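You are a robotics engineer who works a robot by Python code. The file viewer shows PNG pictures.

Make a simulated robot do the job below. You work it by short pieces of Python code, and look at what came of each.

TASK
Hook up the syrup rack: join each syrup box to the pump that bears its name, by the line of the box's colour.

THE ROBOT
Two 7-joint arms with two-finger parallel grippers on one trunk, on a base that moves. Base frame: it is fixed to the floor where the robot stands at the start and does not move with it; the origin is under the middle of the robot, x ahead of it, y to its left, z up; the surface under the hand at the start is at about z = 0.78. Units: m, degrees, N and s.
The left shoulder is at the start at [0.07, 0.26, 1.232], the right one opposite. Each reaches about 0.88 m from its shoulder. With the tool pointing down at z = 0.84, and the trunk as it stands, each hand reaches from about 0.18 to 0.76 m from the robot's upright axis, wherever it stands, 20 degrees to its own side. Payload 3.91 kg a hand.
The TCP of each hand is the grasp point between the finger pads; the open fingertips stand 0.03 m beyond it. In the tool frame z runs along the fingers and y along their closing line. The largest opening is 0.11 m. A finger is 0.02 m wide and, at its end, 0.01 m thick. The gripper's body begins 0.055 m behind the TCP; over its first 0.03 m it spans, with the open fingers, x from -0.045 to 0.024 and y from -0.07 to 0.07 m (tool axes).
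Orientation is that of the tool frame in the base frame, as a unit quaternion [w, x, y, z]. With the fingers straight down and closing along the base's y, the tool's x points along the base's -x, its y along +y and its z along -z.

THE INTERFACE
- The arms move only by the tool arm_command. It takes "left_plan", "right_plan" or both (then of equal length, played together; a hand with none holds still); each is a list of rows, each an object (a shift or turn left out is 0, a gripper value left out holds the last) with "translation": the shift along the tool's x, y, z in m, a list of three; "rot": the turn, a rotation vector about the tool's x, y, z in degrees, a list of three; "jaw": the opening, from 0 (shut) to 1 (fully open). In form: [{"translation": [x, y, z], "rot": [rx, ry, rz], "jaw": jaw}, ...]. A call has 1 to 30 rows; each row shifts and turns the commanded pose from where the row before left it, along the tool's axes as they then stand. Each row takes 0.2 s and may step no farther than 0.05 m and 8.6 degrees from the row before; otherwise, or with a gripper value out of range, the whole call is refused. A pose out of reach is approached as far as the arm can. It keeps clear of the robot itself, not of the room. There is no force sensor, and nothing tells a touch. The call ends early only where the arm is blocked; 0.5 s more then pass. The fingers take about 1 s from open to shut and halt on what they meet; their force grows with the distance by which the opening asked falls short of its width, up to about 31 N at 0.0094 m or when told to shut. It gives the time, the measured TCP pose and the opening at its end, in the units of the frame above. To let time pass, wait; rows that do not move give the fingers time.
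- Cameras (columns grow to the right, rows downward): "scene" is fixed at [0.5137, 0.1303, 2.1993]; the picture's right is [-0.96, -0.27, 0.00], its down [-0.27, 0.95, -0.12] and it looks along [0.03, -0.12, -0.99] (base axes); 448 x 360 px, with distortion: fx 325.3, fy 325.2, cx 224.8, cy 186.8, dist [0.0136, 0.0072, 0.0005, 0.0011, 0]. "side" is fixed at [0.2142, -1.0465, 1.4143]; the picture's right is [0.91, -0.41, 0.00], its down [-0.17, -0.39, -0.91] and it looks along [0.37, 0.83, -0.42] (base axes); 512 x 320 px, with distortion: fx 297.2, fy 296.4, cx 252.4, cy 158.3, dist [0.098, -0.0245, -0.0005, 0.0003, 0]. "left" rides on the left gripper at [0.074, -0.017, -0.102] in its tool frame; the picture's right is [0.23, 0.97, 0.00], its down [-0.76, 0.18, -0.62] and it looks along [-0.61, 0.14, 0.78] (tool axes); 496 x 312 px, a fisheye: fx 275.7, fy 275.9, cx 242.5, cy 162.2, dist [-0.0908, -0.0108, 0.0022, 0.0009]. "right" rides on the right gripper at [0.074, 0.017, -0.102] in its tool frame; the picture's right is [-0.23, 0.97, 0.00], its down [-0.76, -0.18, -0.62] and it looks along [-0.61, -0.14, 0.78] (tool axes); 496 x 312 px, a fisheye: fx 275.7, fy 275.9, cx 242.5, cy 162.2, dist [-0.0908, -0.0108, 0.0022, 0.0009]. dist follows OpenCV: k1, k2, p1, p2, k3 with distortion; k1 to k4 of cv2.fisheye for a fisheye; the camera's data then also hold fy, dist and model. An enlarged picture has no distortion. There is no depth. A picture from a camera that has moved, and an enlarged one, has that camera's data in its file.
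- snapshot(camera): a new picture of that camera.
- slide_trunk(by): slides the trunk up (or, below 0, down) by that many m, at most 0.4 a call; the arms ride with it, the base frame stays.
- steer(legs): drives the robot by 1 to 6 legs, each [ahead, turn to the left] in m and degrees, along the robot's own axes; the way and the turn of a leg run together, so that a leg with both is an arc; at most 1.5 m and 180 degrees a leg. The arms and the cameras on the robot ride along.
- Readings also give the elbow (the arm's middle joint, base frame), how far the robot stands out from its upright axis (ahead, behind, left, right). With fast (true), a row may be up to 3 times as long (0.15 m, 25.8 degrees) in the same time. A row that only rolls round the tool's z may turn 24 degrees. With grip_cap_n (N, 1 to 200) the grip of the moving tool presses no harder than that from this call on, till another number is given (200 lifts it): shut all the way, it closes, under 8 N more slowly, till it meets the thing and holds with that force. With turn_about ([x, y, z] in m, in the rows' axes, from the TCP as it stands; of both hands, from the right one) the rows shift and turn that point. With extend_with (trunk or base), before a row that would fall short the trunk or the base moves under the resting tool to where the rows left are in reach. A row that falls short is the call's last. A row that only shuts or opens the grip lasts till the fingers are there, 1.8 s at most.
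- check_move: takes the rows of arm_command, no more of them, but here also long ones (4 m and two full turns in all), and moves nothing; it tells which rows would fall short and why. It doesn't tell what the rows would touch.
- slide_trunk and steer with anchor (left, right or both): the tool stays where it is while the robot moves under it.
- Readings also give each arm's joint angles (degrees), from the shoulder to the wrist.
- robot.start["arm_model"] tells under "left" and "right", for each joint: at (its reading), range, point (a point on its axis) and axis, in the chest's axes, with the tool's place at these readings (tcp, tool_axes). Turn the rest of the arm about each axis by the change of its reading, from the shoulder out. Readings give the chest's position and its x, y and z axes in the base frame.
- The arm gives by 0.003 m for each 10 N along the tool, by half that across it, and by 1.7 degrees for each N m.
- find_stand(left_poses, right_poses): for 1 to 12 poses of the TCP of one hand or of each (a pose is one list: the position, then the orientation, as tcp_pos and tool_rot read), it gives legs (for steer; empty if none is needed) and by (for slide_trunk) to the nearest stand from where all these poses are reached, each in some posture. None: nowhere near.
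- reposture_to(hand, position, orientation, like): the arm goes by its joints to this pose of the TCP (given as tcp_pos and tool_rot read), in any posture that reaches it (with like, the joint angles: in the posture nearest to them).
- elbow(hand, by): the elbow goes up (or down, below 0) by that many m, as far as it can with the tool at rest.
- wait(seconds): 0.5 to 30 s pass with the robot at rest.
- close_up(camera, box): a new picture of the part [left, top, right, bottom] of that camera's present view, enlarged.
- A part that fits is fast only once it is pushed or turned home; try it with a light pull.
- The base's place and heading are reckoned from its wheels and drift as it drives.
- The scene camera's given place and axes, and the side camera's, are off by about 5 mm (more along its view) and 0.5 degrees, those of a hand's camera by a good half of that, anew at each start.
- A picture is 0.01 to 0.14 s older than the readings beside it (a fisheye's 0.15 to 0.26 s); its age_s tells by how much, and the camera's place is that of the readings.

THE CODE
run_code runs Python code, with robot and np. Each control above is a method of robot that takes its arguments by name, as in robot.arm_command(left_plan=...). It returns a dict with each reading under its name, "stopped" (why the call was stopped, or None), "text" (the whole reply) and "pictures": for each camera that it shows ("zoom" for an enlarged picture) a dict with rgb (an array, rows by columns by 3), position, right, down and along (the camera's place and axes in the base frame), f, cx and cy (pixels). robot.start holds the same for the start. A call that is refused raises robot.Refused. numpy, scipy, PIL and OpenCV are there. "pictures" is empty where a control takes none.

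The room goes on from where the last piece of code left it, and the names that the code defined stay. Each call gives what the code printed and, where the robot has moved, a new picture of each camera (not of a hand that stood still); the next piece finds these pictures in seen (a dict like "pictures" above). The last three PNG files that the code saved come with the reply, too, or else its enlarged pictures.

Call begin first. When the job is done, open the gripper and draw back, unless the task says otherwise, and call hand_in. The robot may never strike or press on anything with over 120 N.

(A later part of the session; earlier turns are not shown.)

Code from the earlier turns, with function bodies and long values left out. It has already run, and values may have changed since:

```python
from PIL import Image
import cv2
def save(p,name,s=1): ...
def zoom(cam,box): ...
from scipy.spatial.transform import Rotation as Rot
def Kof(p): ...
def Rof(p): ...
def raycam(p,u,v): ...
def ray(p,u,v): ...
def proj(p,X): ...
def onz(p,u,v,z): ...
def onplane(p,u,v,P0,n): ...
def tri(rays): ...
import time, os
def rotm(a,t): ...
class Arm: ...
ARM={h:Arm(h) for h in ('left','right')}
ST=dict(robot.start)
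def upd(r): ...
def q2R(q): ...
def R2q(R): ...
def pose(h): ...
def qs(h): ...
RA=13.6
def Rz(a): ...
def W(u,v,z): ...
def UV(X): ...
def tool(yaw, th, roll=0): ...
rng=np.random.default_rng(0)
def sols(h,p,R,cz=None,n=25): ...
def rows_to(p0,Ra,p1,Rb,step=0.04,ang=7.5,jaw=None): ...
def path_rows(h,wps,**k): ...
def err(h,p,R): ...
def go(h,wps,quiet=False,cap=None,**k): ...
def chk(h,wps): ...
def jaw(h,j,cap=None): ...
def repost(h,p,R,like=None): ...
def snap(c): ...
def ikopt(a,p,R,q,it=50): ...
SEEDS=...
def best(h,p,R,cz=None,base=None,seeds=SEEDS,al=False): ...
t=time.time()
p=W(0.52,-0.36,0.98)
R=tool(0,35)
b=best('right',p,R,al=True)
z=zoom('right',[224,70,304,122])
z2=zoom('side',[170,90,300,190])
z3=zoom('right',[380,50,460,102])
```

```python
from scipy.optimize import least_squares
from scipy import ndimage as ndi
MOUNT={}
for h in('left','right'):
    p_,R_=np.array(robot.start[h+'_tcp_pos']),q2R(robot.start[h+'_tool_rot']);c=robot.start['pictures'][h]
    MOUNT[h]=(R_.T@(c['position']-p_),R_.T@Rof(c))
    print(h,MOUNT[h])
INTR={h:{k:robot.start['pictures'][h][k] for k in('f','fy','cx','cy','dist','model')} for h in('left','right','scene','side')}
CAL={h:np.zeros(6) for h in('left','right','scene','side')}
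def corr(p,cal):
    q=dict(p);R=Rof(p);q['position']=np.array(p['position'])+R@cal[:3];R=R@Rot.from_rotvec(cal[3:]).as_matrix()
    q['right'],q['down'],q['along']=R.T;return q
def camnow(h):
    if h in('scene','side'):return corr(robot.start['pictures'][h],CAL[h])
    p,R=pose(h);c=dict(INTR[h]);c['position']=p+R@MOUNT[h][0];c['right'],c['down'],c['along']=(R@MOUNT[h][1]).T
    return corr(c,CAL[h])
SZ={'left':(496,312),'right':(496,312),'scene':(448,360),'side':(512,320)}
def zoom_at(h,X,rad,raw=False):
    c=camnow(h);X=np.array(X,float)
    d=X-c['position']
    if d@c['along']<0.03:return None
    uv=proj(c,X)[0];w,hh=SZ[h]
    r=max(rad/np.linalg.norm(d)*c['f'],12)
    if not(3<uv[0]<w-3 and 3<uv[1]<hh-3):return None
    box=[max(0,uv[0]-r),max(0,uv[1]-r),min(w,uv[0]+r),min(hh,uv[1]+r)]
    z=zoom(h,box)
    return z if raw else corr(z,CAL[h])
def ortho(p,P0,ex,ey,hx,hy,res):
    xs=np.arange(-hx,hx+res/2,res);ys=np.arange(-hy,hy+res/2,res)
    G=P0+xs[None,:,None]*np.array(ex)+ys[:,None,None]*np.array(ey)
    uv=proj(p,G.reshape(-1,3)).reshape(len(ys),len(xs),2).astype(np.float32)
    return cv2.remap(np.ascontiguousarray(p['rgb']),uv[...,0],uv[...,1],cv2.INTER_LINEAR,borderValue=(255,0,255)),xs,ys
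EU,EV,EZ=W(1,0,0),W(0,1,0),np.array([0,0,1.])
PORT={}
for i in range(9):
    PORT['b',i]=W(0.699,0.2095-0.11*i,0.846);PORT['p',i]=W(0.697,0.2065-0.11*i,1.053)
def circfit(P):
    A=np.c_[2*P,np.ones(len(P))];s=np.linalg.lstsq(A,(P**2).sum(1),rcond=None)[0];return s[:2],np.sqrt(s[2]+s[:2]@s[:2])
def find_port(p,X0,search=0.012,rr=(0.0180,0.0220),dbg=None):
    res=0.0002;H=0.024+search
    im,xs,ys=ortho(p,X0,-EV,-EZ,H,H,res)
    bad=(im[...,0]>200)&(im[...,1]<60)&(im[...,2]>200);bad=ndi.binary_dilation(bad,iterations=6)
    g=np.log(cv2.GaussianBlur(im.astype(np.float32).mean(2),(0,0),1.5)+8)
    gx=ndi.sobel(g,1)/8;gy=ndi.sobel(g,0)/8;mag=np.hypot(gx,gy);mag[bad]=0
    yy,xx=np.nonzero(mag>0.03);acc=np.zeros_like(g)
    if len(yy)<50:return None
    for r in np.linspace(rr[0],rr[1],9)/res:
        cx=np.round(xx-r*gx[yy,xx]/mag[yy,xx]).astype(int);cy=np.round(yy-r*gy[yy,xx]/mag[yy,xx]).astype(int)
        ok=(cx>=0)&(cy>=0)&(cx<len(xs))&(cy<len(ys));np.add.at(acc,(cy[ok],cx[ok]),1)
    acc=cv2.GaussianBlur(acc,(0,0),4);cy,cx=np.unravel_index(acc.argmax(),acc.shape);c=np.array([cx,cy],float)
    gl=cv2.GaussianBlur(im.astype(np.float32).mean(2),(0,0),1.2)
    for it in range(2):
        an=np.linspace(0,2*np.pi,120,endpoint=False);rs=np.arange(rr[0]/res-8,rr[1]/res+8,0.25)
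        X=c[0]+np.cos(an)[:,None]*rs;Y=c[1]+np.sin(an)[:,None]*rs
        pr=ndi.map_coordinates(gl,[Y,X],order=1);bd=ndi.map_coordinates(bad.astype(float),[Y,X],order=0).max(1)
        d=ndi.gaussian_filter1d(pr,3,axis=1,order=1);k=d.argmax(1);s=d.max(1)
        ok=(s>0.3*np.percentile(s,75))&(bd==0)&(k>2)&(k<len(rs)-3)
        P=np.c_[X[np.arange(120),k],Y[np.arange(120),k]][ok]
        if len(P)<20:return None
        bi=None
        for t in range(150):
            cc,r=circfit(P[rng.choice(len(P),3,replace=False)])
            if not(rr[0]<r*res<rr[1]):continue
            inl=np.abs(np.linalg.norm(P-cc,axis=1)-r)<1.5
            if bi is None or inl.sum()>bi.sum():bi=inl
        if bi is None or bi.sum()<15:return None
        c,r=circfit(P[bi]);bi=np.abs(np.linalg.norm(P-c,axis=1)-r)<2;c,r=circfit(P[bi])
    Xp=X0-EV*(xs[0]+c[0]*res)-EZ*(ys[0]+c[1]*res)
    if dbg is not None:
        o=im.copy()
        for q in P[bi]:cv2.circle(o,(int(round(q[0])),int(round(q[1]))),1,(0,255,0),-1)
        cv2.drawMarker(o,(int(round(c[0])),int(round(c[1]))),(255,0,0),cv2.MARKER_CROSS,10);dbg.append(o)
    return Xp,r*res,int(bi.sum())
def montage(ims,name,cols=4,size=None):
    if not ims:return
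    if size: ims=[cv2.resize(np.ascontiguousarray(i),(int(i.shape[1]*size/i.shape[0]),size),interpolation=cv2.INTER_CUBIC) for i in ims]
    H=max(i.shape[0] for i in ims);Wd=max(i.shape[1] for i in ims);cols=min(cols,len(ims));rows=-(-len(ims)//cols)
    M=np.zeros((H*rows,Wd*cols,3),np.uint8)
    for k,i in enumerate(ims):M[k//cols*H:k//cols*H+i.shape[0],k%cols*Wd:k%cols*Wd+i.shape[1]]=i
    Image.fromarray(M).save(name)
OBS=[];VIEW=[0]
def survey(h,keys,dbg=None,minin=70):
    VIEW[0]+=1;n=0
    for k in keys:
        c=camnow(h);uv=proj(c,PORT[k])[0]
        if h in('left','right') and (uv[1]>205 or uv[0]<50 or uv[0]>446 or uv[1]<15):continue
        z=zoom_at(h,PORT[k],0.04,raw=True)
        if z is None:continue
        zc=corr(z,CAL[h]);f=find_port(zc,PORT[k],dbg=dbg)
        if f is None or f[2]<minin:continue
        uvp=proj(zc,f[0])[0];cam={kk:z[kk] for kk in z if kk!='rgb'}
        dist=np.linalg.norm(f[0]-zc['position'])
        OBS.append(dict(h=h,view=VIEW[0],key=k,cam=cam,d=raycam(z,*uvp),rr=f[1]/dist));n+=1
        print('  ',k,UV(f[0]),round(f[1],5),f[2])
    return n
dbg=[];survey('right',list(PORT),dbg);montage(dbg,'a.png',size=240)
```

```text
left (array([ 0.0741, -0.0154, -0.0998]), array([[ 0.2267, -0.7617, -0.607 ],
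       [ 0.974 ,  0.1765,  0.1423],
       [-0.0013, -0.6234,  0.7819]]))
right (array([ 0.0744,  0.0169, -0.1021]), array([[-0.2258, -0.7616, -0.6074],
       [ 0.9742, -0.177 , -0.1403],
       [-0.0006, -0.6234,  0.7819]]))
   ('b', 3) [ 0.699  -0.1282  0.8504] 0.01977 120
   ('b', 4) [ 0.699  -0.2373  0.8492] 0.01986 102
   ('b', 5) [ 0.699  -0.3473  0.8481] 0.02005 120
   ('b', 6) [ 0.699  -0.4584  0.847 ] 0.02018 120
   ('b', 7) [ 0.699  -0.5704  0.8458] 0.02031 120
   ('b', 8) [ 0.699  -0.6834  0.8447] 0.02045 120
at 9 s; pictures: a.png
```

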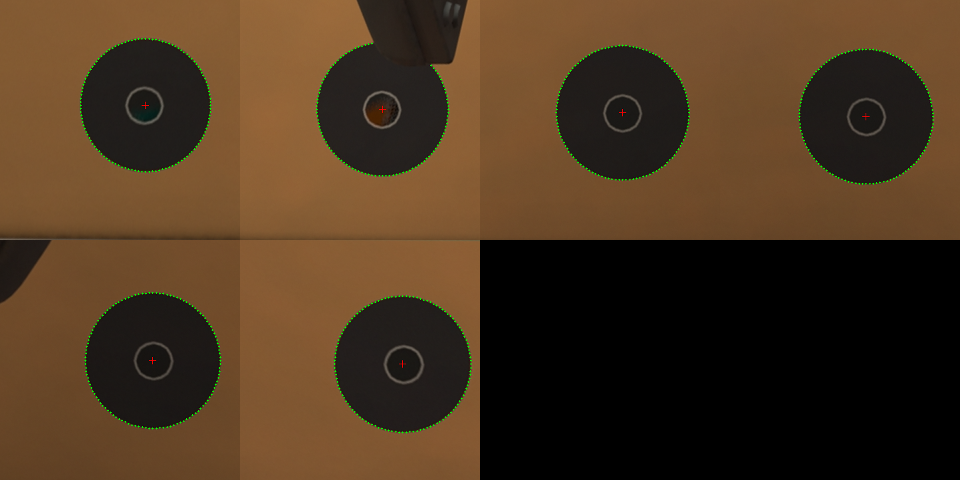

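```python
LOG=[]
def logpose(h):
    c=snap(h);p,R=pose(h);x,Rx,_,_=ARM[h].fk(qs(h));C=np.array(ST['chest axes']).T
    LOG.append((h,p,R,c['position'],Rof(c),C@x+ST['chest position']))
    print('cam in tool',R.T@(c['position']-p),'fk-read',LOG[-1][5]-p)
logpose('right')
views=[(0.60,-0.40,0.90,0,35,0),(0.58,-0.52,0.92,-20,30,0),(0.58,-0.30,0.92,25,35,0),(0.60,-0.35,0.95,0,15,0),(0.58,-0.40,1.0,0,40,25),(0.58,-0.42,1.12,0,40,0),(0.60,-0.52,1.12,-15,35,-15),(0.58,-0.28,1.12,20,45,10)]
for u,v,z,yw,th,ro in views:
    ok=go('right',[(W(u,v,z),tool(yw,th,ro))])
    if not ok:break
    logpose('right');survey('right',list(PORT))
```

```text
cam in tool [ 0.0739  0.0179 -0.1029] fk-read [-0.001   0.0008  0.0003]
right err mm/deg (array([1.1, 4.7, 0.9]), 0.43) q [ 66.  33. -94.  74. -32. -26. 102.] w 0.1098
cam in tool [ 0.0739  0.0157 -0.1028] fk-read [-0.0006 -0.0021  0.0006]
   ('b', 4) [ 0.699  -0.2393  0.8507] 0.01966 120
   ('b', 5) [ 0.699  -0.3482  0.8501] 0.01991 120
   ('b', 6) [ 0.699  -0.4588  0.8494] 0.0201 120
   ('b', 7) [ 0.699  -0.5709  0.8487] 0.02033 120
right err mm/deg (array([-1.1, -3.9, -0.7]), 0.4) q [ 68.  39. -91.  68. -43. -25. 116.] w 0.1098
cam in tool [ 0.0756  0.0169 -0.1046] fk-read [-0.0008  0.001  -0.0006]
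   ('b', 7) [ 0.699  -0.5759  0.8466] 0.02071 116
   ('b', 8) [ 0.699  -0.6918  0.8452] 0.02102 89
right err mm/deg (array([0. , 1.3, 1.1]), 0.53) q [ 69.  31. -98.  83. -33. -19.  90.] w 0.1098
cam in tool [ 0.076   0.0184 -0.1041] fk-read [-0.0009 -0.0004  0.0005]
   ('b', 1) [0.699  0.0958 0.8508] 0.01972 97
   ('b', 2) [ 0.699  -0.0133  0.8503] 0.0199 120
   ('b', 4) [ 0.699  -0.2336  0.8492] 0.02014 120
   ('b', 5) [ 0.699  -0.345   0.8486] 0.02026 97
   ('b', 6) [ 0.699  -0.4572  0.8479] 0.02036 120
right err mm/deg (array([-1.2, -0.4, -1.8]), 0.55) q [ 76.  21. -92.  63. -63. -14. 115.] w 0.1098
cam in tool [ 0.0742  0.0179 -0.1025] fk-read [-0.0006  0.0004  0.0013]
   ('b', 3) [ 0.699  -0.1273  0.8466] 0.0198 107
   ('b', 5) [ 0.699  -0.347   0.8447] 0.02019 120
   ('b', 7) [ 0.699  -0.5725  0.8426] 0.02058 120
right err mm/deg (array([-0.9, -1.9,  0.8]), 0.3) q [ 65.  46. -81.  87. -33. -10. 112.] w 0.1098
cam in tool [ 0.0737  0.018  -0.102 ] fk-read [ 0.0004  0.0007 -0.0008]
   ('p', 4) [ 0.697  -0.2395  1.0565] 0.01832 120
   ('b', 5) [ 0.699  -0.3472  0.8516] 0.01979 120
   ('b', 6) [ 0.699  -0.4573  0.8503] 0.01994 120
   ('b', 7) [ 0.699  -0.5685  0.8489] 0.02008 120
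right err mm/deg (array([1.5, 1.9, 0.2]), 0.2) q [ 83.  45. -83.  98. -59. -28. 120.] w 0.1098
cam in tool [ 0.0753  0.0152 -0.1037] fk-read [-0.0012 -0.0003 -0.    ]
   ('p', 4) [ 0.697  -0.239   1.0574] 0.01836 120
   ('p', 5) [ 0.697  -0.3481  1.0572] 0.01854 89
   ('p', 6) [ 0.697  -0.4584  1.057 ] 0.01868 120
   ('p', 7) [ 0.697  -0.5699  1.0567] 0.01882 98
   ('b', 8) [ 0.699  -0.6855  0.8456] 0.02055 120
   ('p', 8) [ 0.697  -0.6826  1.0565] 0.01897 120
right err mm/deg (array([-1.8, -2.4, -1.1]), 0.37) q [ 89.  39. -90.  80. -70. -34. 123.] w 0.1098
cam in tool [ 0.0741  0.0167 -0.1041] fk-read [-0.0007  0.0005  0.0002]
   ('p', 7) [ 0.697  -0.5728  1.0539] 0.01896 120
   ('p', 8) [ 0.697  -0.6867  1.0533] 0.01924 98
right err mm/deg (array([-1.2,  1.6, -1.6]), 0.4) q [ 79.  39. -82. 103. -47. -20. 112.] w 0.1098
cam in tool [ 0.0745  0.0172 -0.1033] fk-read [-0.0008 -0.0005  0.001 ]
   ('p', 1) [0.697  0.0914 1.0586] 0.01809 119
   ('p', 2) [ 0.697  -0.0156  1.0571] 0.01824 120
   ('p', 3) [ 0.697  -0.1237  1.0556] 0.01832 93
   ('p', 4) [ 0.697  -0.2328  1.0543] 0.01853 120
   ('p', 5) [ 0.697  -0.3431  1.0527] 0.01861 88
at 21 s; pictures: scene, right, side, 076_zoom.png, 077_zoom.png, 078_zoom.png
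```

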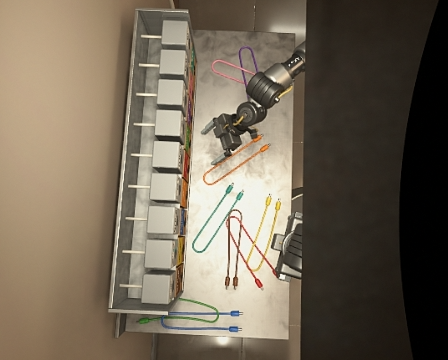

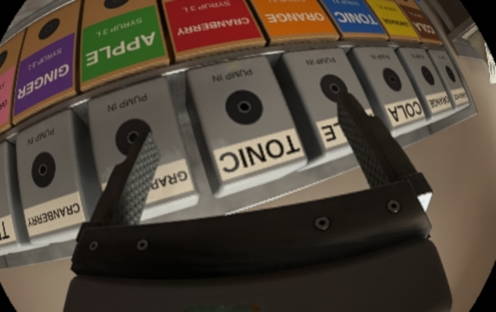

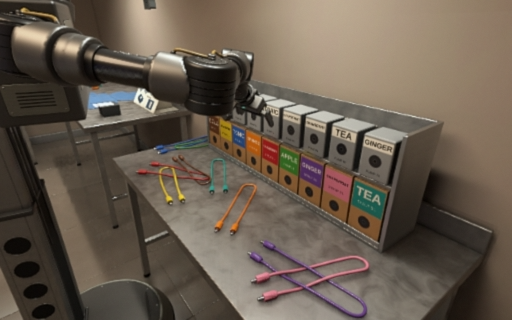

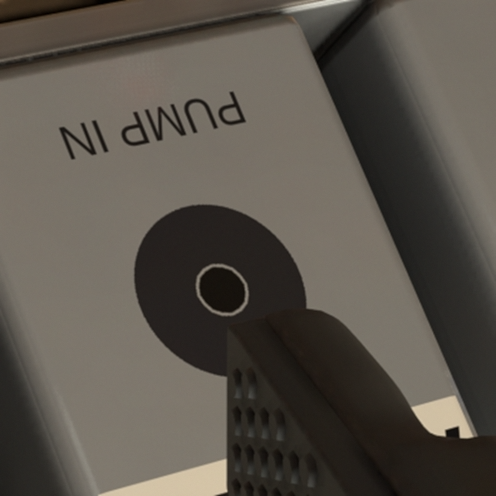

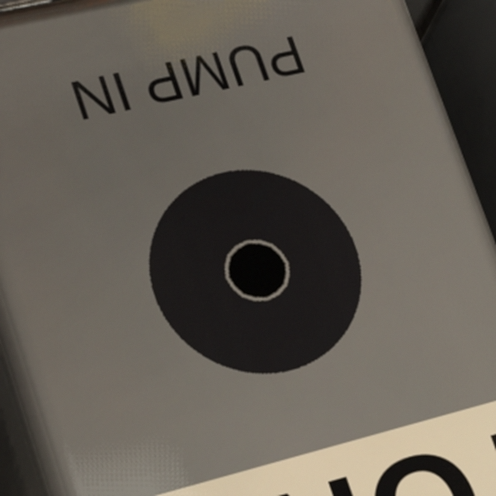

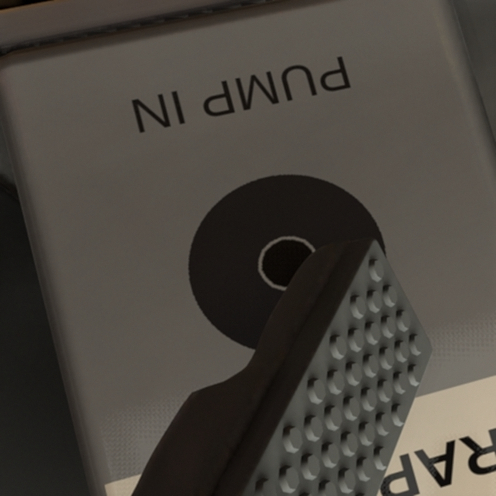

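```python
def bundle(sig_t=0.0005,sig_r=0.001,verbose=True):
    hs=sorted(set(o['h'] for o in OBS));vs=sorted(set(o['view'] for o in OBS))
    x0=np.r_[RA,0.699,0.2095,0.846,0.697,0.2065,1.053,0.11,0.02,0.0185,np.zeros(6*len(hs)+6*len(vs))]
    Rs=[Rof(o['cam']) for o in OBS]
    def port(x,k):
        b=1 if k[0]=='b' else 4
        return Rz(x[0])@np.array([x[b],x[b+1]-x[7]*k[1],x[b+2]])
    def f(x):
        r=[];nh=len(hs)
        cal=x[10:10+6*nh].reshape(-1,6);vv=x[10+6*nh:].reshape(-1,6)
        for o,R in zip(OBS,Rs):
            c=cal[hs.index(o['h'])]+vv[vs.index(o['view'])]
            P=o['cam']['position']+R@c[:3];d=(R@Rot.from_rotvec(c[3:]).as_matrix()).T@(port(x,o['key'])-P);n=np.linalg.norm(d)
            r+=list(np.cross(d/n,o['d'])/0.0004);r.append((o['rr']*n/(x[8] if o['key'][0]=='b' else x[9])-1)/0.003)
        r+=list((vv/np.r_[[sig_t]*3,[sig_r]*3]).ravel());r+=list((cal/np.r_[[0.004]*3,[0.008]*3]).ravel())
        return np.array(r)
    s=least_squares(f,x0,loss='soft_l1',x_scale=np.r_[1,np.full(len(x0)-1,0.01)],max_nfev=20);x=s.x;nh=len(hs)
    if verbose:
        print('rack',x[:10]);print('cal',hs,x[10:10+6*nh].reshape(-1,6)*1000);print('views mm/mrad',(x[10+6*nh:].reshape(-1,6)*1000).round(1));print('rms',np.sqrt(np.mean(s.fun[:4*len(OBS)]**2)),np.abs(s.fun[:4*len(OBS)]).max())
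    return x,hs,port
x,hs,port=bundle()
```

```text
rack [13.1086  0.6973  0.2092  0.8483  0.6968  0.2094  1.0544  0.1103  0.02    0.0186]
cal ['right'] [[-1.8812 -1.3717 -2.8147  1.1107  2.2234 -1.789 ]]
views mm/mrad [[-0.5  0.6 -0.6 -0.4  0.3 -1.9]
 [-0.  -1.  -1.3  0.4  0.6 -0.3]
 [ 3.9 -0.9  0.8  0.3  1.3 -0.1]
 [-1.7 -0.5  1.1 -0.1 -1.4  0.9]
 [-0.6  1.8 -0.5 -0.3  0.2  0.4]
 [-1.6 -0.4 -2.1  0.3 -0.5 -1. ]
 [-0.  -1.5  0.1  0.6  0.6  2.8]
 [ 2.7 -0.4  1.1  0.1  0.9  0.1]
 [-2.7  2.4 -0.5 -0.  -0.4 -2.2]]
rms 1.756355486946819 9.553669137135865
at 21 s; pictures: none, as the robot has not moved
```

```python
KEYS=list(PORT)
def bundle(sig_t=0.001,sig_r=0.002,sig_p=0.0005,verbose=True):
    hs=sorted(set(o['h'] for o in OBS));vs=sorted(set(o['view'] for o in OBS));nh=len(hs)
    x0=np.r_[RA,0.699,0.2095,0.846,0.697,0.2065,1.053,0.11,0.02,0.0185,np.zeros(6*len(hs)+6*len(vs)+54)]
    Rs=np.array([Rof(o['cam']) for o in OBS]);Ps=np.array([o['cam']['position'] for o in OBS]);D=np.array([o['d'] for o in OBS]);rr=np.array([o['rr'] for o in OBS])
    ih=[hs.index(o['h']) for o in OBS];iv=[vs.index(o['view']) for o in OBS];ik=[KEYS.index(o['key']) for o in OBS];isb=np.array([o['key'][0]=='b' for o in OBS])
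    def ports(x):
        return (np.array([[x[b],x[b+1]-x[7]*k[1],x[b+2]] for k in KEYS for b in[1 if k[0]=='b' else 4]])+x[-54:].reshape(18,3))@Rz(x[0]).T
    def f(x):
        cal=x[10:10+6*nh].reshape(-1,6);vv=x[10+6*nh:-54].reshape(-1,6)
        c=cal[ih]+vv[iv];P=Ps+np.einsum('nij,nj->ni',Rs,c[:,:3]);Rc=Rs@Rot.from_rotvec(c[:,3:]).as_matrix()
        d=np.einsum('nji,nj->ni',Rc,ports(x)[ik]-P);n=np.linalg.norm(d,axis=1)
        r=np.c_[np.cross(d/n[:,None],D)/0.0004,(rr*n/np.where(isb,x[8],x[9])-1)/0.003]
        return np.r_[r.ravel(),(vv/np.r_[[sig_t]*3,[sig_r]*3]).ravel(),(cal/np.r_[[0.004]*3,[0.008]*3]).ravel(),x[-54:]/sig_p]
    s=least_squares(f,x0,x_scale=np.r_[1,np.full(len(x0)-1,0.01)],max_nfev=30);x=s.x
    if verbose:
        print('rack',x[:10]);print('cal',hs,x[10:10+6*nh].reshape(-1,6)*1000);print('views mm/mrad\n',(x[10+6*nh:-54].reshape(-1,6)*1000).round(1));print('rms',np.sqrt(np.mean(s.fun[:4*len(OBS)]**2)),np.abs(s.fun[:4*len(OBS)]).max())
        print('ports',(x[-54:].reshape(18,3)*1000).round(1).tolist())
    return x,hs,ports(x),s.fun[:4*len(OBS)].reshape(-1,4)
x,hs,pp,res=bundle()
for o,r_ in zip(OBS,res):print(o['view'],o['key'],r_.round(1),round(o['cam']['f']),o['cam']['position'])
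```

```text
rack [12.9892  0.6923  0.2133  0.8517  0.6917  0.2136  1.057   0.1102  0.0199  0.0185]
cal ['right'] [[ 0.3663 -0.6844 -8.5784  1.7941  3.0061 -2.2318]]
views mm/mrad
 [[-0.4  0.9 -0.8 -1.1 -0.5 -1.3]
 [-0.3 -0.3 -1.6  0.7  1.1 -0. ]
 [ 1.7 -1.   1.7  0.5  2.7 -1.3]
 [ 0.6  0.1  1.9 -0.9 -2.4  1.6]
 [-1.3  0.4 -1.   0.3 -0.   2.6]
 [-0.4 -1.2 -1.9  0.8 -2.1 -1.5]
 [-0.1 -1.3  0.1  1.1  0.9  4.5]
 [ 0.7 -0.1  0.9  0.2  1.3  0.6]
 [-0.4  2.4  0.1 -1.4 -0.9 -5.3]]
rms 0.5627173052518537 2.588642479432098
ports [[-0.0, -0.0, 0.0], [-0.0, 0.0, -0.0], [-0.5, 0.7, -0.1], [-0.2, 0.5, 0.4], [-0.2, 0.2, -0.1], [0.1, 0.2, 0.2], [0.3, -0.3, -0.3], [0.3, -0.1, -0.2], [0.5, -0.5, -0.3], [-0.0, -0.6, -0.1], [0.1, -0.6, 0.0], [0.0, -0.6, -0.2], [0.1, -0.4, 0.1], [-0.2, -0.4, -0.0], [-0.1, 0.1, 0.4], [0.0, 0.1, -0.1], [-0.3, 0.7, 0.3], [-0.0, 0.9, 0.0]]
1 ('b', 3) [-0.4  0.   0.3 -0.6] 1022 [ 0.4702 -0.2389  1.0215]
1 ('b', 4) [ 0.2 -0.3 -0.2 -0.6] 1498 [ 0.4702 -0.2389  1.0215]
1 ('b', 5) [ 0.1 -0.1 -0.   0.4] 1850 [ 0.4702 -0.2389  1.0215]
1 ('b', 6) [ 0.1 -0.2 -0.   0.8] 1850 [ 0.4702 -0.2389  1.0215]
1 ('b', 7) [ 0.5 -0.3  0.2  0.9] 1781 [ 0.4702 -0.2389  1.0215]
1 ('b', 8) [-0.3  0.9 -0.2  1.5] 1565 [ 0.4702 -0.2389  1.0215]
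2 ('b', 4) [ 0.1  0.  -0.  -1.5] 726 [ 0.5573 -0.2563  0.9423]
2 ('b', 5) [-0.1 -0.1  0.  -0.5] 1234 [ 0.5573 -0.2563  0.9423]
2 ('b', 6) [-0.1 -0.2 -0.   0. ] 1431 [ 0.5573 -0.2563  0.9423]
2 ('b', 7) [0.1 0.1 0.1 0.8] 1214 [ 0.5573 -0.2563  0.9423]
3 ('b', 7) [-0.5 -0.1  0.   0.1] 1588 [ 0.571  -0.3423  0.9721]
3 ('b', 8) [ 0.4 -0.2  0.1  1.7] 1850 [ 0.571  -0.3423  0.9721]
4 ('b', 1) [ 0.2  0.6 -0.1 -2.6] 1259 [ 0.5274 -0.216   0.9628]
4 ('b', 2) [ 0.1  0.2 -0.1 -0.7] 1399 [ 0.5274 -0.216   0.9628]
4 ('b', 4) [-0.3 -0.1  0.   0.6] 1649 [ 0.5274 -0.216   0.9628]
4 ('b', 5) [ 0.  -0.5 -0.1  0.2] 1325 [ 0.5274 -0.216   0.9628]
4 ('b', 6) [0.  0.2 0.1 0. ] 743 [ 0.5274 -0.216   0.9628]
5 ('b', 3) [ 0.3 -0.3 -0.3 -0.7] 678 [ 0.5648 -0.2061  1.028 ]
5 ('b', 5) [-0.4  0.   0.   0.7] 1583 [ 0.5648 -0.2061  1.028 ]
5 ('b', 7) [0.1 0.3 0.  1.8] 1329 [ 0.5648 -0.2061  1.028 ]
6 ('p', 4) [-0.3 -0.   0.2  0.6] 776 [ 0.538  -0.2798  1.0365]
6 ('b', 5) [ 0.6  0.2  0.1 -1.5] 1369 [ 0.538  -0.2798  1.0365]
6 ('b', 6) [-0.2  0.  -0.1 -1.1] 1442 [ 0.538  -0.2798  1.0365]
6 ('b', 7) [-0.2  0.  -0.2 -1.2] 1244 [ 0.538  -0.2798  1.0365]
7 ('p', 4) [ 0.5 -0.1 -0.5 -0.9] 740 [ 0.5392 -0.2843  1.1516]
7 ('p', 5) [-0.6 -0.   0.2  0.3] 1266 [ 0.5392 -0.2843  1.1516]
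7 ('p', 6) [-0.  -0.2 -0.   0.3] 1513 [ 0.5392 -0.2843  1.1516]
7 ('p', 7) [-0.1  0.1 -0.   0.7] 1367 [ 0.5392 -0.2843  1.1516]
7 ('b', 8) [-0.2 -0.3 -0.3  1.5] 1084 [ 0.5392 -0.2843  1.1516]
7 ('p', 8) [0.2 0.4 0.2 1.3] 1122 [ 0.5392 -0.2843  1.1516]
8 ('p', 7) [ 0.1 -0.  -0.  -0.7] 1453 [ 0.5849 -0.3364  1.1563]
8 ('p', 8) [-0.1 -0.1 -0.1  1.5] 1649 [ 0.5849 -0.3364  1.1563]
9 ('p', 1) [-0.1  0.4  0.3 -1.7] 1026 [ 0.5157 -0.1928  1.1409]
9 ('p', 2) [-0.1  0.1  0.1 -0.7] 1222 [ 0.5157 -0.1928  1.1409]
9 ('p', 3) [-0.  -0.2 -0.  -0.9] 1448 [ 0.5157 -0.1928  1.1409]
9 ('p', 4) [-0.3  0.1  0.   0.3] 1525 [ 0.5157 -0.1928  1.1409]
9 ('p', 5) [ 0.6 -0.3  0.2 -0.3] 1187 [ 0.5157 -0.1928  1.1409]
at 21 s; pictures: none, as the robot has not moved
```

```python
RA_old=RA
go('right',[(W(0.52,-0.33,1.0),tool(0,15)),(W(0.52,-0.33,0.90),tool(0,0))])
MOUNT['right']=(np.array([0.0742,0.017,-0.1025]),MOUNT['right'][1]);MOUNT['left']=(np.array([0.0742,-0.017,-0.1025]),MOUNT['left'][1])
def toolcam(h,z,cal=None):
    c={k:z[k] for k in z};c['position']=MOUNT[h][0];c['right'],c['down'],c['along']=MOUNT[h][1].T
    return corr(c,CAL[h] if cal is None else cal)
def zoom_tool(h,X,rad):
    p,R=pose(h);return toolcam(h,zoom_at(h,p+R@np.array(X),rad,raw=True))
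def draw(z,pts=(),lines=(),s=2,col=(0,255,0),gain=1.0,im=None):
    if im is None:
        im=cv2.resize(np.ascontiguousarray(z['rgb']),None,fx=s,fy=s,interpolation=cv2.INTER_CUBIC)
        if gain!=1: im=(255*(im/255.)**(1/gain)).astype(np.uint8)
    for X in pts:
        q=(proj(z,X)[0]+0.5)*s-0.5;cv2.drawMarker(im,(int(round(q[0])),int(round(q[1]))),col,cv2.MARKER_CROSS,9,1)
    for Ls in lines:
        q=(proj(z,Ls)+0.5)*s-0.5;cv2.polylines(im,[np.round(q*16).astype(np.int32)],False,col,1,cv2.LINE_AA,4)
    return im
FZ=[];ims=[]
w=ST['right_gripper_width']
for sg in(1,-1):
    z=zoom_tool('right',[0,sg*w/2,0.025],0.022);FZ.append(z);ims.append(draw(z,pts=[[a,sg*w/2,0.03] for a in(-0.01,0.01)],s=1,gain=1.5))
w=jaw('right',0.18);robot.wait(seconds=0.5);print(w)
z=zoom_tool('right',[0,0,0.02],0.025);FZ.append(z);ims.append(draw(z,pts=[[a,sg*w/2,0.03] for a in(-0.01,0.01) for sg in(1,-1)],s=1,gain=1.5))
montage(ims,'a.png')
```

```text
right err mm/deg (array([3.8, 2.7, 0.7]), 0.18) q [ 74.  17. -99.  63. -71.  -7. 122.] w 0.1098
0.0201
at 24 s; pictures: scene, right, side, a.png
```

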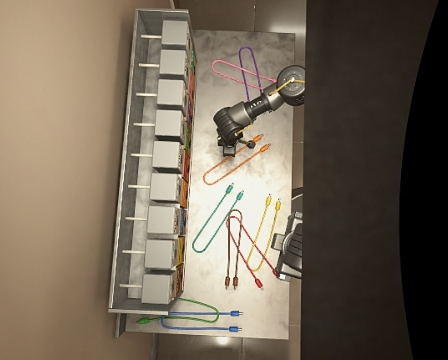

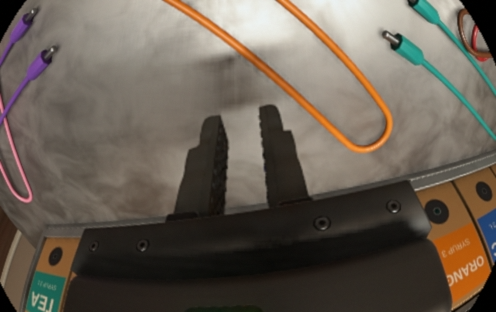

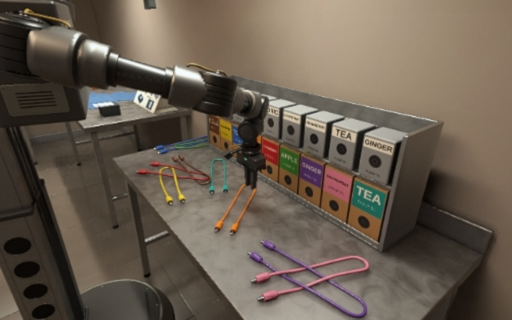

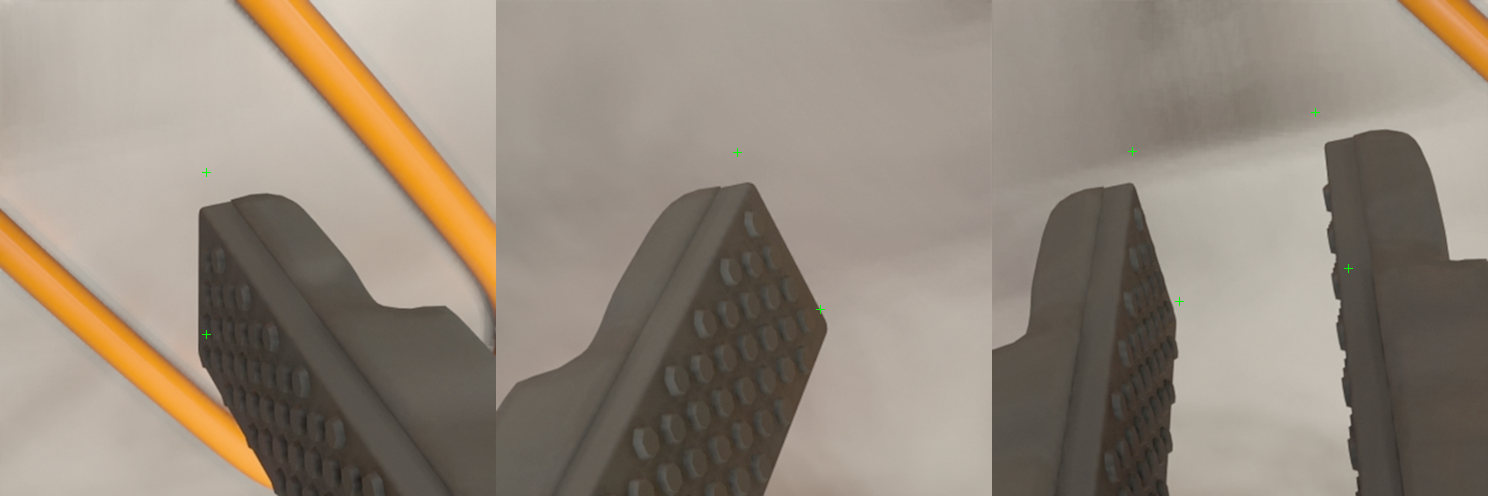

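```python
def sh(r,d):return (r[0]+np.array(d),r[1])
dw=(0.1098-0.0201)/2
print(tri([sh(ray(FZ[0],201,208),[0,-dw,0]),ray(FZ[2],334,143)]))
print(tri([sh(ray(FZ[1],255,182),[0,dw,0]),ray(FZ[2],141,183)]))
print(tri([sh(ray(FZ[1],331,328),[0,dw,0]),ray(FZ[2],184,322)]))
# repeatability test
p0,Rr0=pose('right')
def portpix():
    z=zoom_at('right',PORT['b',3],0.04,raw=True);f=find_port(z,PORT['b',3]);return raycam(z,*proj(z,f[0])[0]),z['position']
out=[]
for i in range(6):
    upd(robot.arm_command(right_plan=[{'translation':[0,0,-0.02]}]))
    upd(robot.arm_command(right_plan=[{'translation':[0,0,0.02]}]))
    d,cp=portpix()
    print(err('right',p0,Rr0),(d*240).round(2),cp,ST['chest position'],qs('right'))
```

```text
(array([0.0044, 0.0104, 0.0332]), [0.0001, 0.0001])
(array([ 0.0051, -0.0116,  0.0325]), [0.0001, 0.0001])
(array([-0.0142, -0.0117,  0.0324]), [0.0001, 0.0001])
(array([-1.7, -1.2,  0.1]), 0.11) [161.6   41.19 172.59] [ 0.5086 -0.1981  1.0045] [0.0005, -0.0, 1.3523] [  74.8   17.7 -100.4   63.9  -70.2   -6.4  122.6]
(array([-2.5, -1.5,  2. ]), 0.0) [161.58  41.08 172.64] [ 0.5089 -0.1979  1.0053] [0.0005, -0.0, 1.3523] [ 74.7  17.9 -99.7  64.1 -70.7  -6.8 122.5]
(array([-2.7, -2.4,  2.2]), 0.0) [160.64  39.18 173.95] [ 0.507  -0.1991  1.0057] [0.0005, -0.0, 1.3523] [ 74.5  18.1 -99.1  64.3 -71.1  -7.3 122.4]
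(array([-2.2, -2.8,  0.9]), 0.26) [160.58  37.66 174.35] [ 0.5072 -0.2008  1.0038] [0.0005, 0.0001, 1.3524] [  74.9   18.  -100.6   64.3  -70.2   -6.3  122.8]
(array([-2.5, -2.7,  0.2]), 0.16) [162.39  41.15 171.86] [ 0.5075 -0.2006  1.0041] [0.0002, 0.0001, 1.3524] [  74.7   18.  -100.    64.1  -70.5   -6.6  122.5]
(array([-1.7, -4.6,  1.7]), 0.0) [162.36  40.77 171.98] [ 0.5074 -0.2021  1.0068] [0.0005, -0.0012, 1.3521] [ 74.5  18.2 -99.4  64.  -70.8  -6.9 122. ]
at 32 s; pictures: scene, right, side, 098_zoom.png, 101_zoom.png, 104_zoom.png
```

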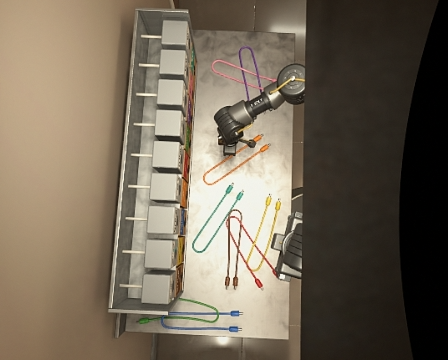

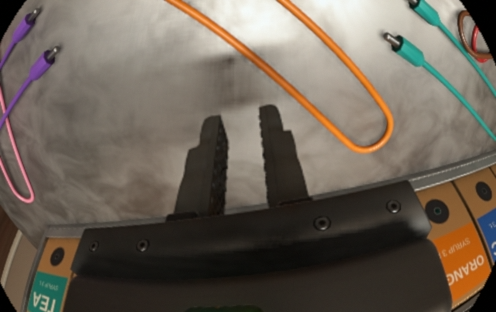

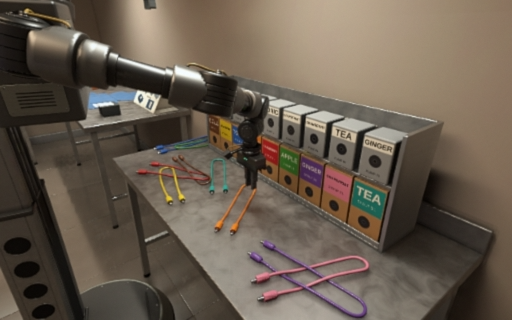

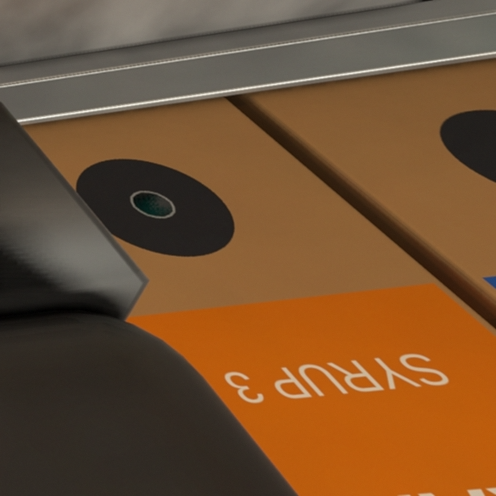

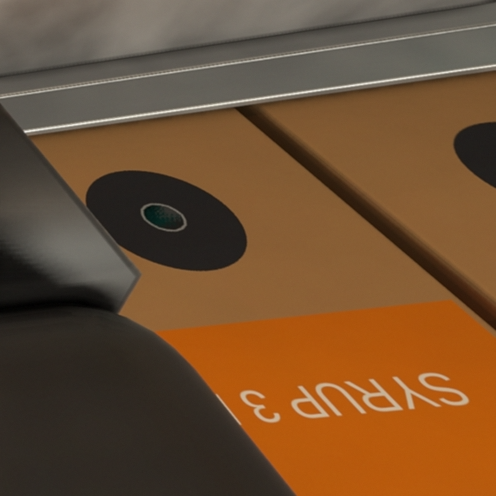

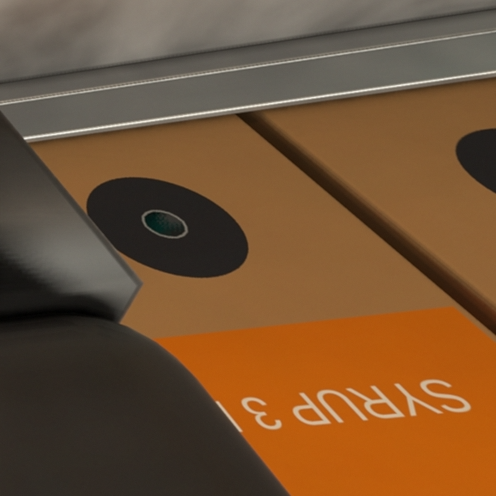

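```python
FING={'right':np.array([-0.0047,-0.0006,0.0327])}
jaw('right',1.0)
go('right',[(W(0.50,-0.45,1.02),tool(0,20))])
p=W(0.55,0.10,1.0);R=tool(0,35)
b=best('left',p,R,al=True);print(b)
r=repost('left',p,R,b[0][1])
```

```text
right err mm/deg (array([-1.1,  2.2,  0. ]), 0.26) q [ 82.  46. -93.  96. -64. -18. 122.] w 0.1101
[(16, array([  96.,   20., -131.,  120.,  -67.,  -46., -155.])), (15, array([  17.,   23.,  -36.,  122.,   12., -100.,   40.]))]
repost None (array([ 0.6, -0.4, -0.3]), 0.16) [  95.   20. -130.  119.  -68.  -46. -156.]
at 38 s; pictures: scene, right, left, side
```

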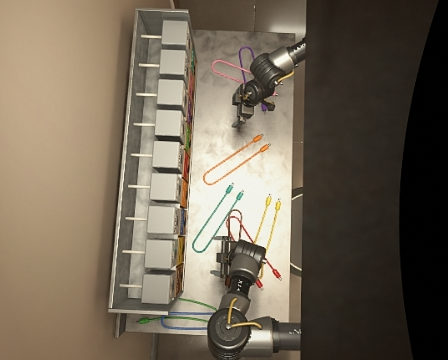

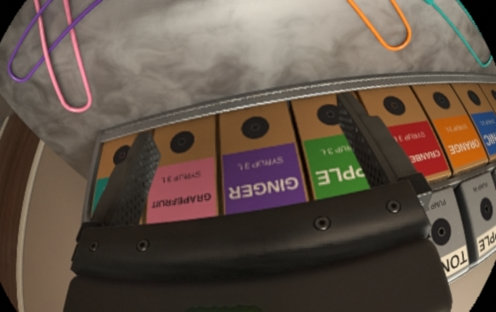

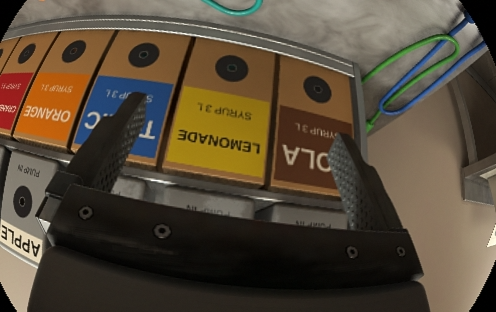

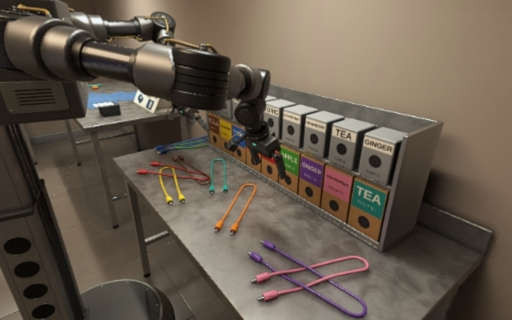

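```python
print(ST['left_elbow'])
survey('left',KEYS)
views=[(0.60,0.10,0.90,0,35,0),(0.58,0.0,0.92,-25,30,0),(0.58,0.18,0.92,15,35,0),(0.60,0.08,0.95,0,15,0),(0.58,0.05,1.0,0,40,-25),(0.60,0.1,1.10,-10,40,-15),(0.60,0.0,1.10,-25,40,-15),(0.55,0.08,0.98,0,15,0),(0.54,0.06,0.90,0,0,0)]
print(chk('left',[(W(u,v,z),tool(yw,th,ro)) for u,v,z,yw,th,ro in views]))
```

```text
[0.4341, 0.3728, 1.3702]
   ('b', 0) [0.699  0.207  0.8425] 0.02013 120
   ('b', 1) [0.699  0.0953 0.8431] 0.02022 120
   ('b', 2) [ 0.699  -0.0171  0.8437] 0.02031 120
   ('b', 3) [ 0.699  -0.1301  0.8443] 0.02044 120
left hand would fall short: row 2, 3, 4, 6, 7, 8, 9, 10, 11, 12, 13 (row 2: joint 3, 7 at its end (1 is at the shoulder); short by 0.051 m and 13.0 degrees; another posture of the arm reaches the last pose; with extend_with the robot looks for a place from which the rows are in reach)
at 38 s; pictures: scene, side, 111_zoom.png, 112_zoom.png, 113_zoom.png
```

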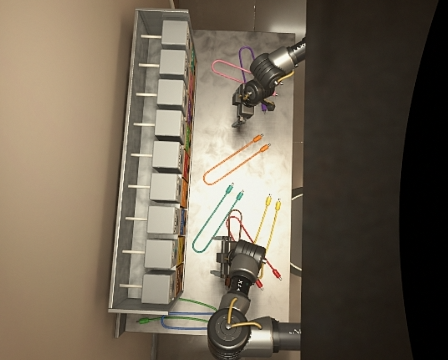

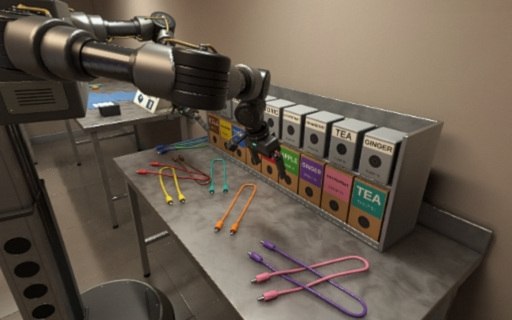

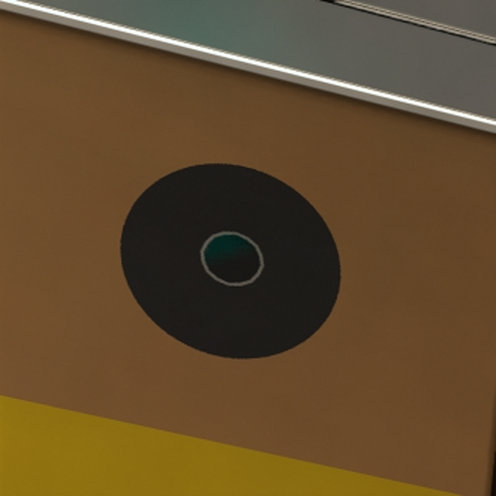

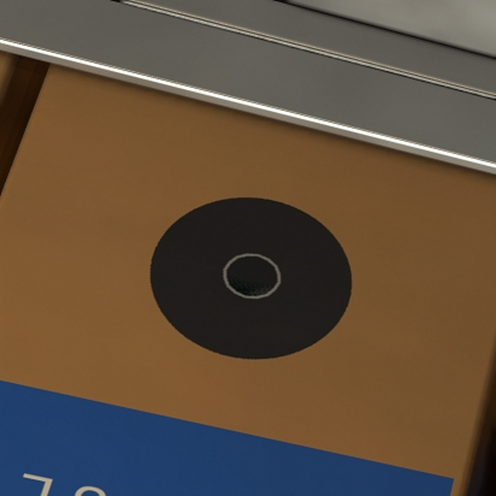

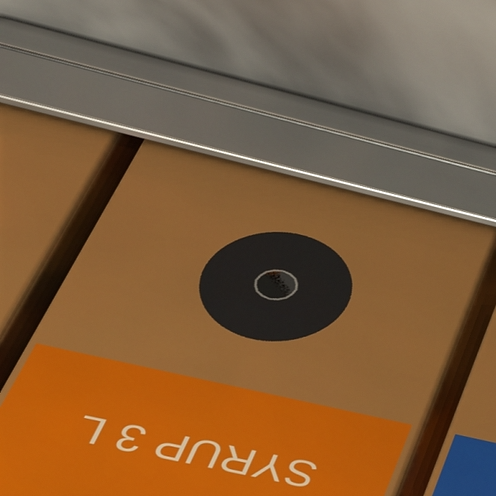

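```python
RA=13.05;EU,EV=W(1,0,0),W(0,1,0)
UF=0.695;TZ=0.78
for i in range(9):
    PORT['b',i]=W(0.695,0.211-0.1102*i,0.85);PORT['p',i]=W(0.695,0.211-0.1102*i,1.056)
def handpts(h,w=0.11):
    cy=0.017 if h=='right' else -0.017
    P=[[a,s*(w/2+t),z,0] for a in(-0.01,0.01) for s in(1,-1) for t,z in((0,0.03),(0.01,0.03),(0.018,-0.03))]
    P+=[[a,b,z,0] for a,bb in((-0.045,0.025),(-0.024,0.075),(0.024,0.075)) for b in(-bb,bb) for z in(-0.055,-0.10)]
    P+=[[0.083,cy,-0.112,0.022],[0,0,-0.135,0.042],[0,0,-0.19,0.05]]
    return np.array(P)
def bodypts(h,q,c=None,C=None,w=0.11):
    if c is None:c=np.array(ST['chest position'])
    if C is None:C=np.array(ST['chest axes']).T
    x,R,Ps,As=ARM[h].fk(q);H=handpts(h,w)
    P=np.c_[H[:,:3]@R.T+x,H[:,3]]
    arm=[np.r_[Ps[4]+(Ps[3]-Ps[4])*t,0.065] for t in np.linspace(0,1,5)]+[np.r_[Ps[1]+(Ps[3]-Ps[1])*t,0.06] for t in(0.33,0.66)]
    P=np.vstack([P,arm]);P[:,:3]=P[:,:3]@C.T+c;return P
def boxd(X,lo,hi):
    d=np.maximum(np.array(lo)-X,X-np.array(hi));return np.where((d<0).all(1),d.max(1),np.linalg.norm(np.maximum(d,0),axis=1))
def clear(P):
    X=P[:,:3]@Rz(RA)
    return float((boxd(X,[UF-0.002,-0.75,0.7],[1.0,0.285,1.165])-P[:,3]).min()),float((boxd(X,[0.24,-0.92,0.5],[1.0,0.47,TZ])-P[:,3]).min())
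def swing(h,q1,q0=None):
    q0=qs(h) if q0 is None else q0;o='left' if h=='right' else 'right';Po=bodypts(o,qs(o));m=[];zt=0
    for t in np.linspace(0,1,25):
        P=bodypts(h,q0+(np.array(q1)-q0)*t)
        dd=(np.linalg.norm(P[:,None,:3]-Po[None,:,:3],axis=2)-P[:,None,3]-Po[None,:,3]).min()
        m.append(clear(P)+(dd,));zt=max(zt,(P[:,2]+P[:,3]).max())
    return np.min(m,0).round(3),round(zt,2)
for u,v,z in((0.5,0.1,0.98),(0.5,0.15,0.95),(0.45,0.15,0.95)):
    p=W(u,v,z);R=tool(0,35);b=best('left',p,R,al=True)
    for m,q in b:print(u,v,z,m,q,swing('left',q))
```

```text
0.5 0.1 0.98 16 [ 17.  30. -48. 126.   9. -99.  56.] (array([0.118, 0.134, 0.209]), np.float64(1.43))
0.5 0.1 0.98 10 [  93.   10. -136.  125.  -74.  -51. -136.] (array([0.118, 0.171, 0.372]), np.float64(1.43))
0.5 0.15 0.95 19 [  9.  34. -43. 125.  18. -90.  45.] (array([0.115, 0.128, 0.213]), np.float64(1.43))
0.5 0.15 0.95 13 [  85.   24. -132.  124.  -71.  -59. -151.] (array([0.118, 0.136, 0.396]), np.float64(1.43))
0.45 0.15 0.95 12 [ 15.  43. -58. 132.   7. -92.  71.] (array([0.118, 0.12 , 0.272]), np.float64(1.43))
at 38 s; pictures: none, as the robot has not moved
```

```python
repost('left',W(0.5,0.15,0.95),tool(0,35),[9,34,-43,125,18,-90,45])
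views=[(0.60,0.10,0.90,0,35,0),(0.58,0.0,0.92,-25,30,0),(0.58,0.18,0.92,15,35,0),(0.60,0.08,0.95,0,15,0),(0.58,0.05,1.0,0,40,-25),(0.60,0.1,1.08,-10,45,-15),(0.60,0.0,1.08,-25,45,-15),(0.56,0.08,0.95,0,20,0),(0.54,0.06,0.89,0,5,0)]
print(chk('left',[(W(u,v,z),tool(yw,th,ro)) for u,v,z,yw,th,ro in views]))
```

```text
repost None (array([ 0.7,  0.7, -0.7]), 0.34) [  9.  34. -43. 125.  20. -90.  44.]
left hand would fall short: row 9 (row 9: the arm would meet the robot's body; short by 0.094 m and 13.0 degrees; another posture of the arm reaches the last pose; with extend_with the robot looks for a place from which the rows are in reach)
at 42 s; pictures: scene, left, side
```

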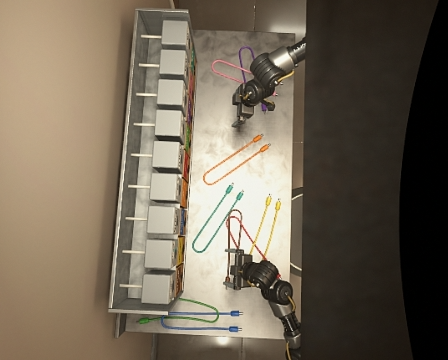

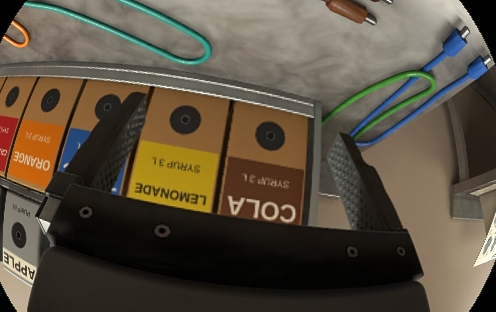

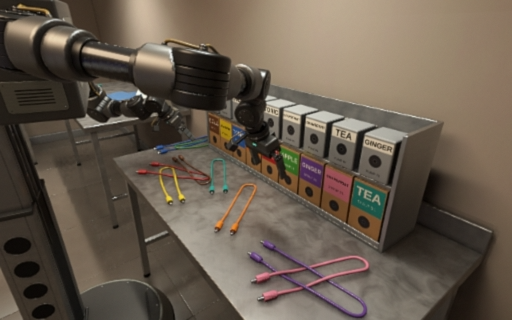

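```python
survey('left',KEYS)
views=[(0.60,0.10,0.90,0,35,0),(0.58,0.0,0.92,-25,30,0),(0.58,0.18,0.92,15,35,0),(0.60,0.08,0.95,0,15,0),(0.58,0.05,1.0,0,40,-25),(0.60,0.12,1.08,-10,45,-15),(0.56,0.10,0.95,0,20,0),(0.54,0.08,0.88,0,5,0)]
t=chk('left',[(W(u,v,z),tool(yw,th,ro)) for u,v,z,yw,th,ro in views]);print(t)
for u,v,z,yw,th,ro in views:
    ok=go('left',[(W(u,v,z),tool(yw,th,ro))])
    if not ok:break
    survey('left',KEYS)
FZ=[];ims=[];h='left'
w=w0=ST['left_gripper_width']
for sg in(1,-1):
    z=zoom_tool(h,[0,sg*w/2,0.025],0.022);FZ.append(z);ims.append(draw(z,pts=[[a,sg*w/2,0.03] for a in(-0.01,0.01)],s=1,gain=1.5))
w=jaw(h,0.18);w=upd(robot.wait(seconds=0.5))['left_gripper_width'];print(w0,w)
z=zoom_tool(h,[0,0,0.02],0.025);FZ.append(z);ims.append(draw(z,pts=[[a,sg*w/2,0.03] for a in(-0.01,0.01) for sg in(1,-1)],s=1,gain=1.5))
montage(ims,'a.png')
```

```text
('b', 0) [0.695  0.2117 0.8514] 0.01995 120
   ('b', 1) [0.695  0.1018 0.8521] 0.01987 120
   ('b', 2) [ 0.695  -0.0074  0.8527] 0.01984 77
left hand would fall short: row 9 (row 9: the arm would meet the robot's body; short by 0.106 m and 13.0 degrees; another posture of the arm reaches the last pose; with extend_with the robot looks for a place from which the rows are in reach)
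left err mm/deg (array([-0.3, -0.3,  1.3]), 0.52) q [ 14.  16. -32. 101.  18. -79.  28.] w 0.1098
   ('b', 1) [0.695  0.0993 0.8523] 0.01987 120
left err mm/deg (array([-1.7, -0.6, -2.2]), 0.3) q [ 14.  -0. -18.  99.  -2. -83.  10.] w 0.1098
   ('b', 1) [0.695  0.0986 0.8537] 0.01985 120
   ('b', 2) [ 0.695  -0.0109  0.8537] 0.01984 120
   ('b', 3) [ 0.695  -0.1204  0.8538] 0.01988 120
   ('b', 5) [ 0.695  -0.3397  0.8537] 0.01986 120
left err mm/deg (array([ 1.6, -0.5,  0.8]), 0.49) q [ 15.  29. -38. 109.  23. -88.  45.] w 0.1098
   ('b', 0) [0.695  0.213  0.8505] 0.02019 120
   ('b', 1) [0.695  0.102  0.8511] 0.0201 92
left err mm/deg (array([-3.1,  1.6,  1.9]), 0.5) q [  22.    5.  -18.   98.   14. -106.   16.] w 0.1098
   ('b', 1) [0.695  0.1043 0.8522] 0.01993 120
   ('b', 3) [ 0.695  -0.1143  0.8551] 0.01965 120
left err mm/deg (array([ 1.9, -0.8, -2.1]), 0.55) q [  8.  -9.   6. 116. -29. -78.  44.] w 0.1098
   ('b', 0) [0.695  0.2113 0.8514] 0.0199 120
   ('b', 1) [0.695  0.1012 0.8528] 0.01983 120
   ('b', 2) [ 0.695  -0.0083  0.854 ] 0.01978 120
   ('p', 3) [ 0.695  -0.1175  1.0589] 0.01857 120
left err mm/deg (array([ 0.3,  0.9, -2.5]), 0.67) q [ 56.  49. -59. 123. -68. -52. 148.] w 0.1098
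   ('b', 0) [0.695  0.2148 0.8539] 0.01992 120
   ('p', 1) [0.695  0.105  1.0587] 0.01858 120
   ('p', 3) [ 0.695  -0.1147  1.059 ] 0.01851 120
left err mm/deg (array([-0.1, -0.1,  3. ]), 0.22) q [ 68.  31. -86. 103. -84. -40. 173.] w 0.1098
   ('b', 0) [0.695  0.2108 0.8519] 0.01983 95
   ('b', 1) [0.695  0.1014 0.8524] 0.01977 120
   ('b', 3) [ 0.695  -0.1161  0.8534] 0.01964 120
left err mm/deg (array([1.6, 0.2, 0.8]), 0.25) q [ 67.  26. -94.  88. -73. -25. 162.] w 0.1098
0.1098 0.0196
at 59 s; pictures: scene, left, side, a.png
```

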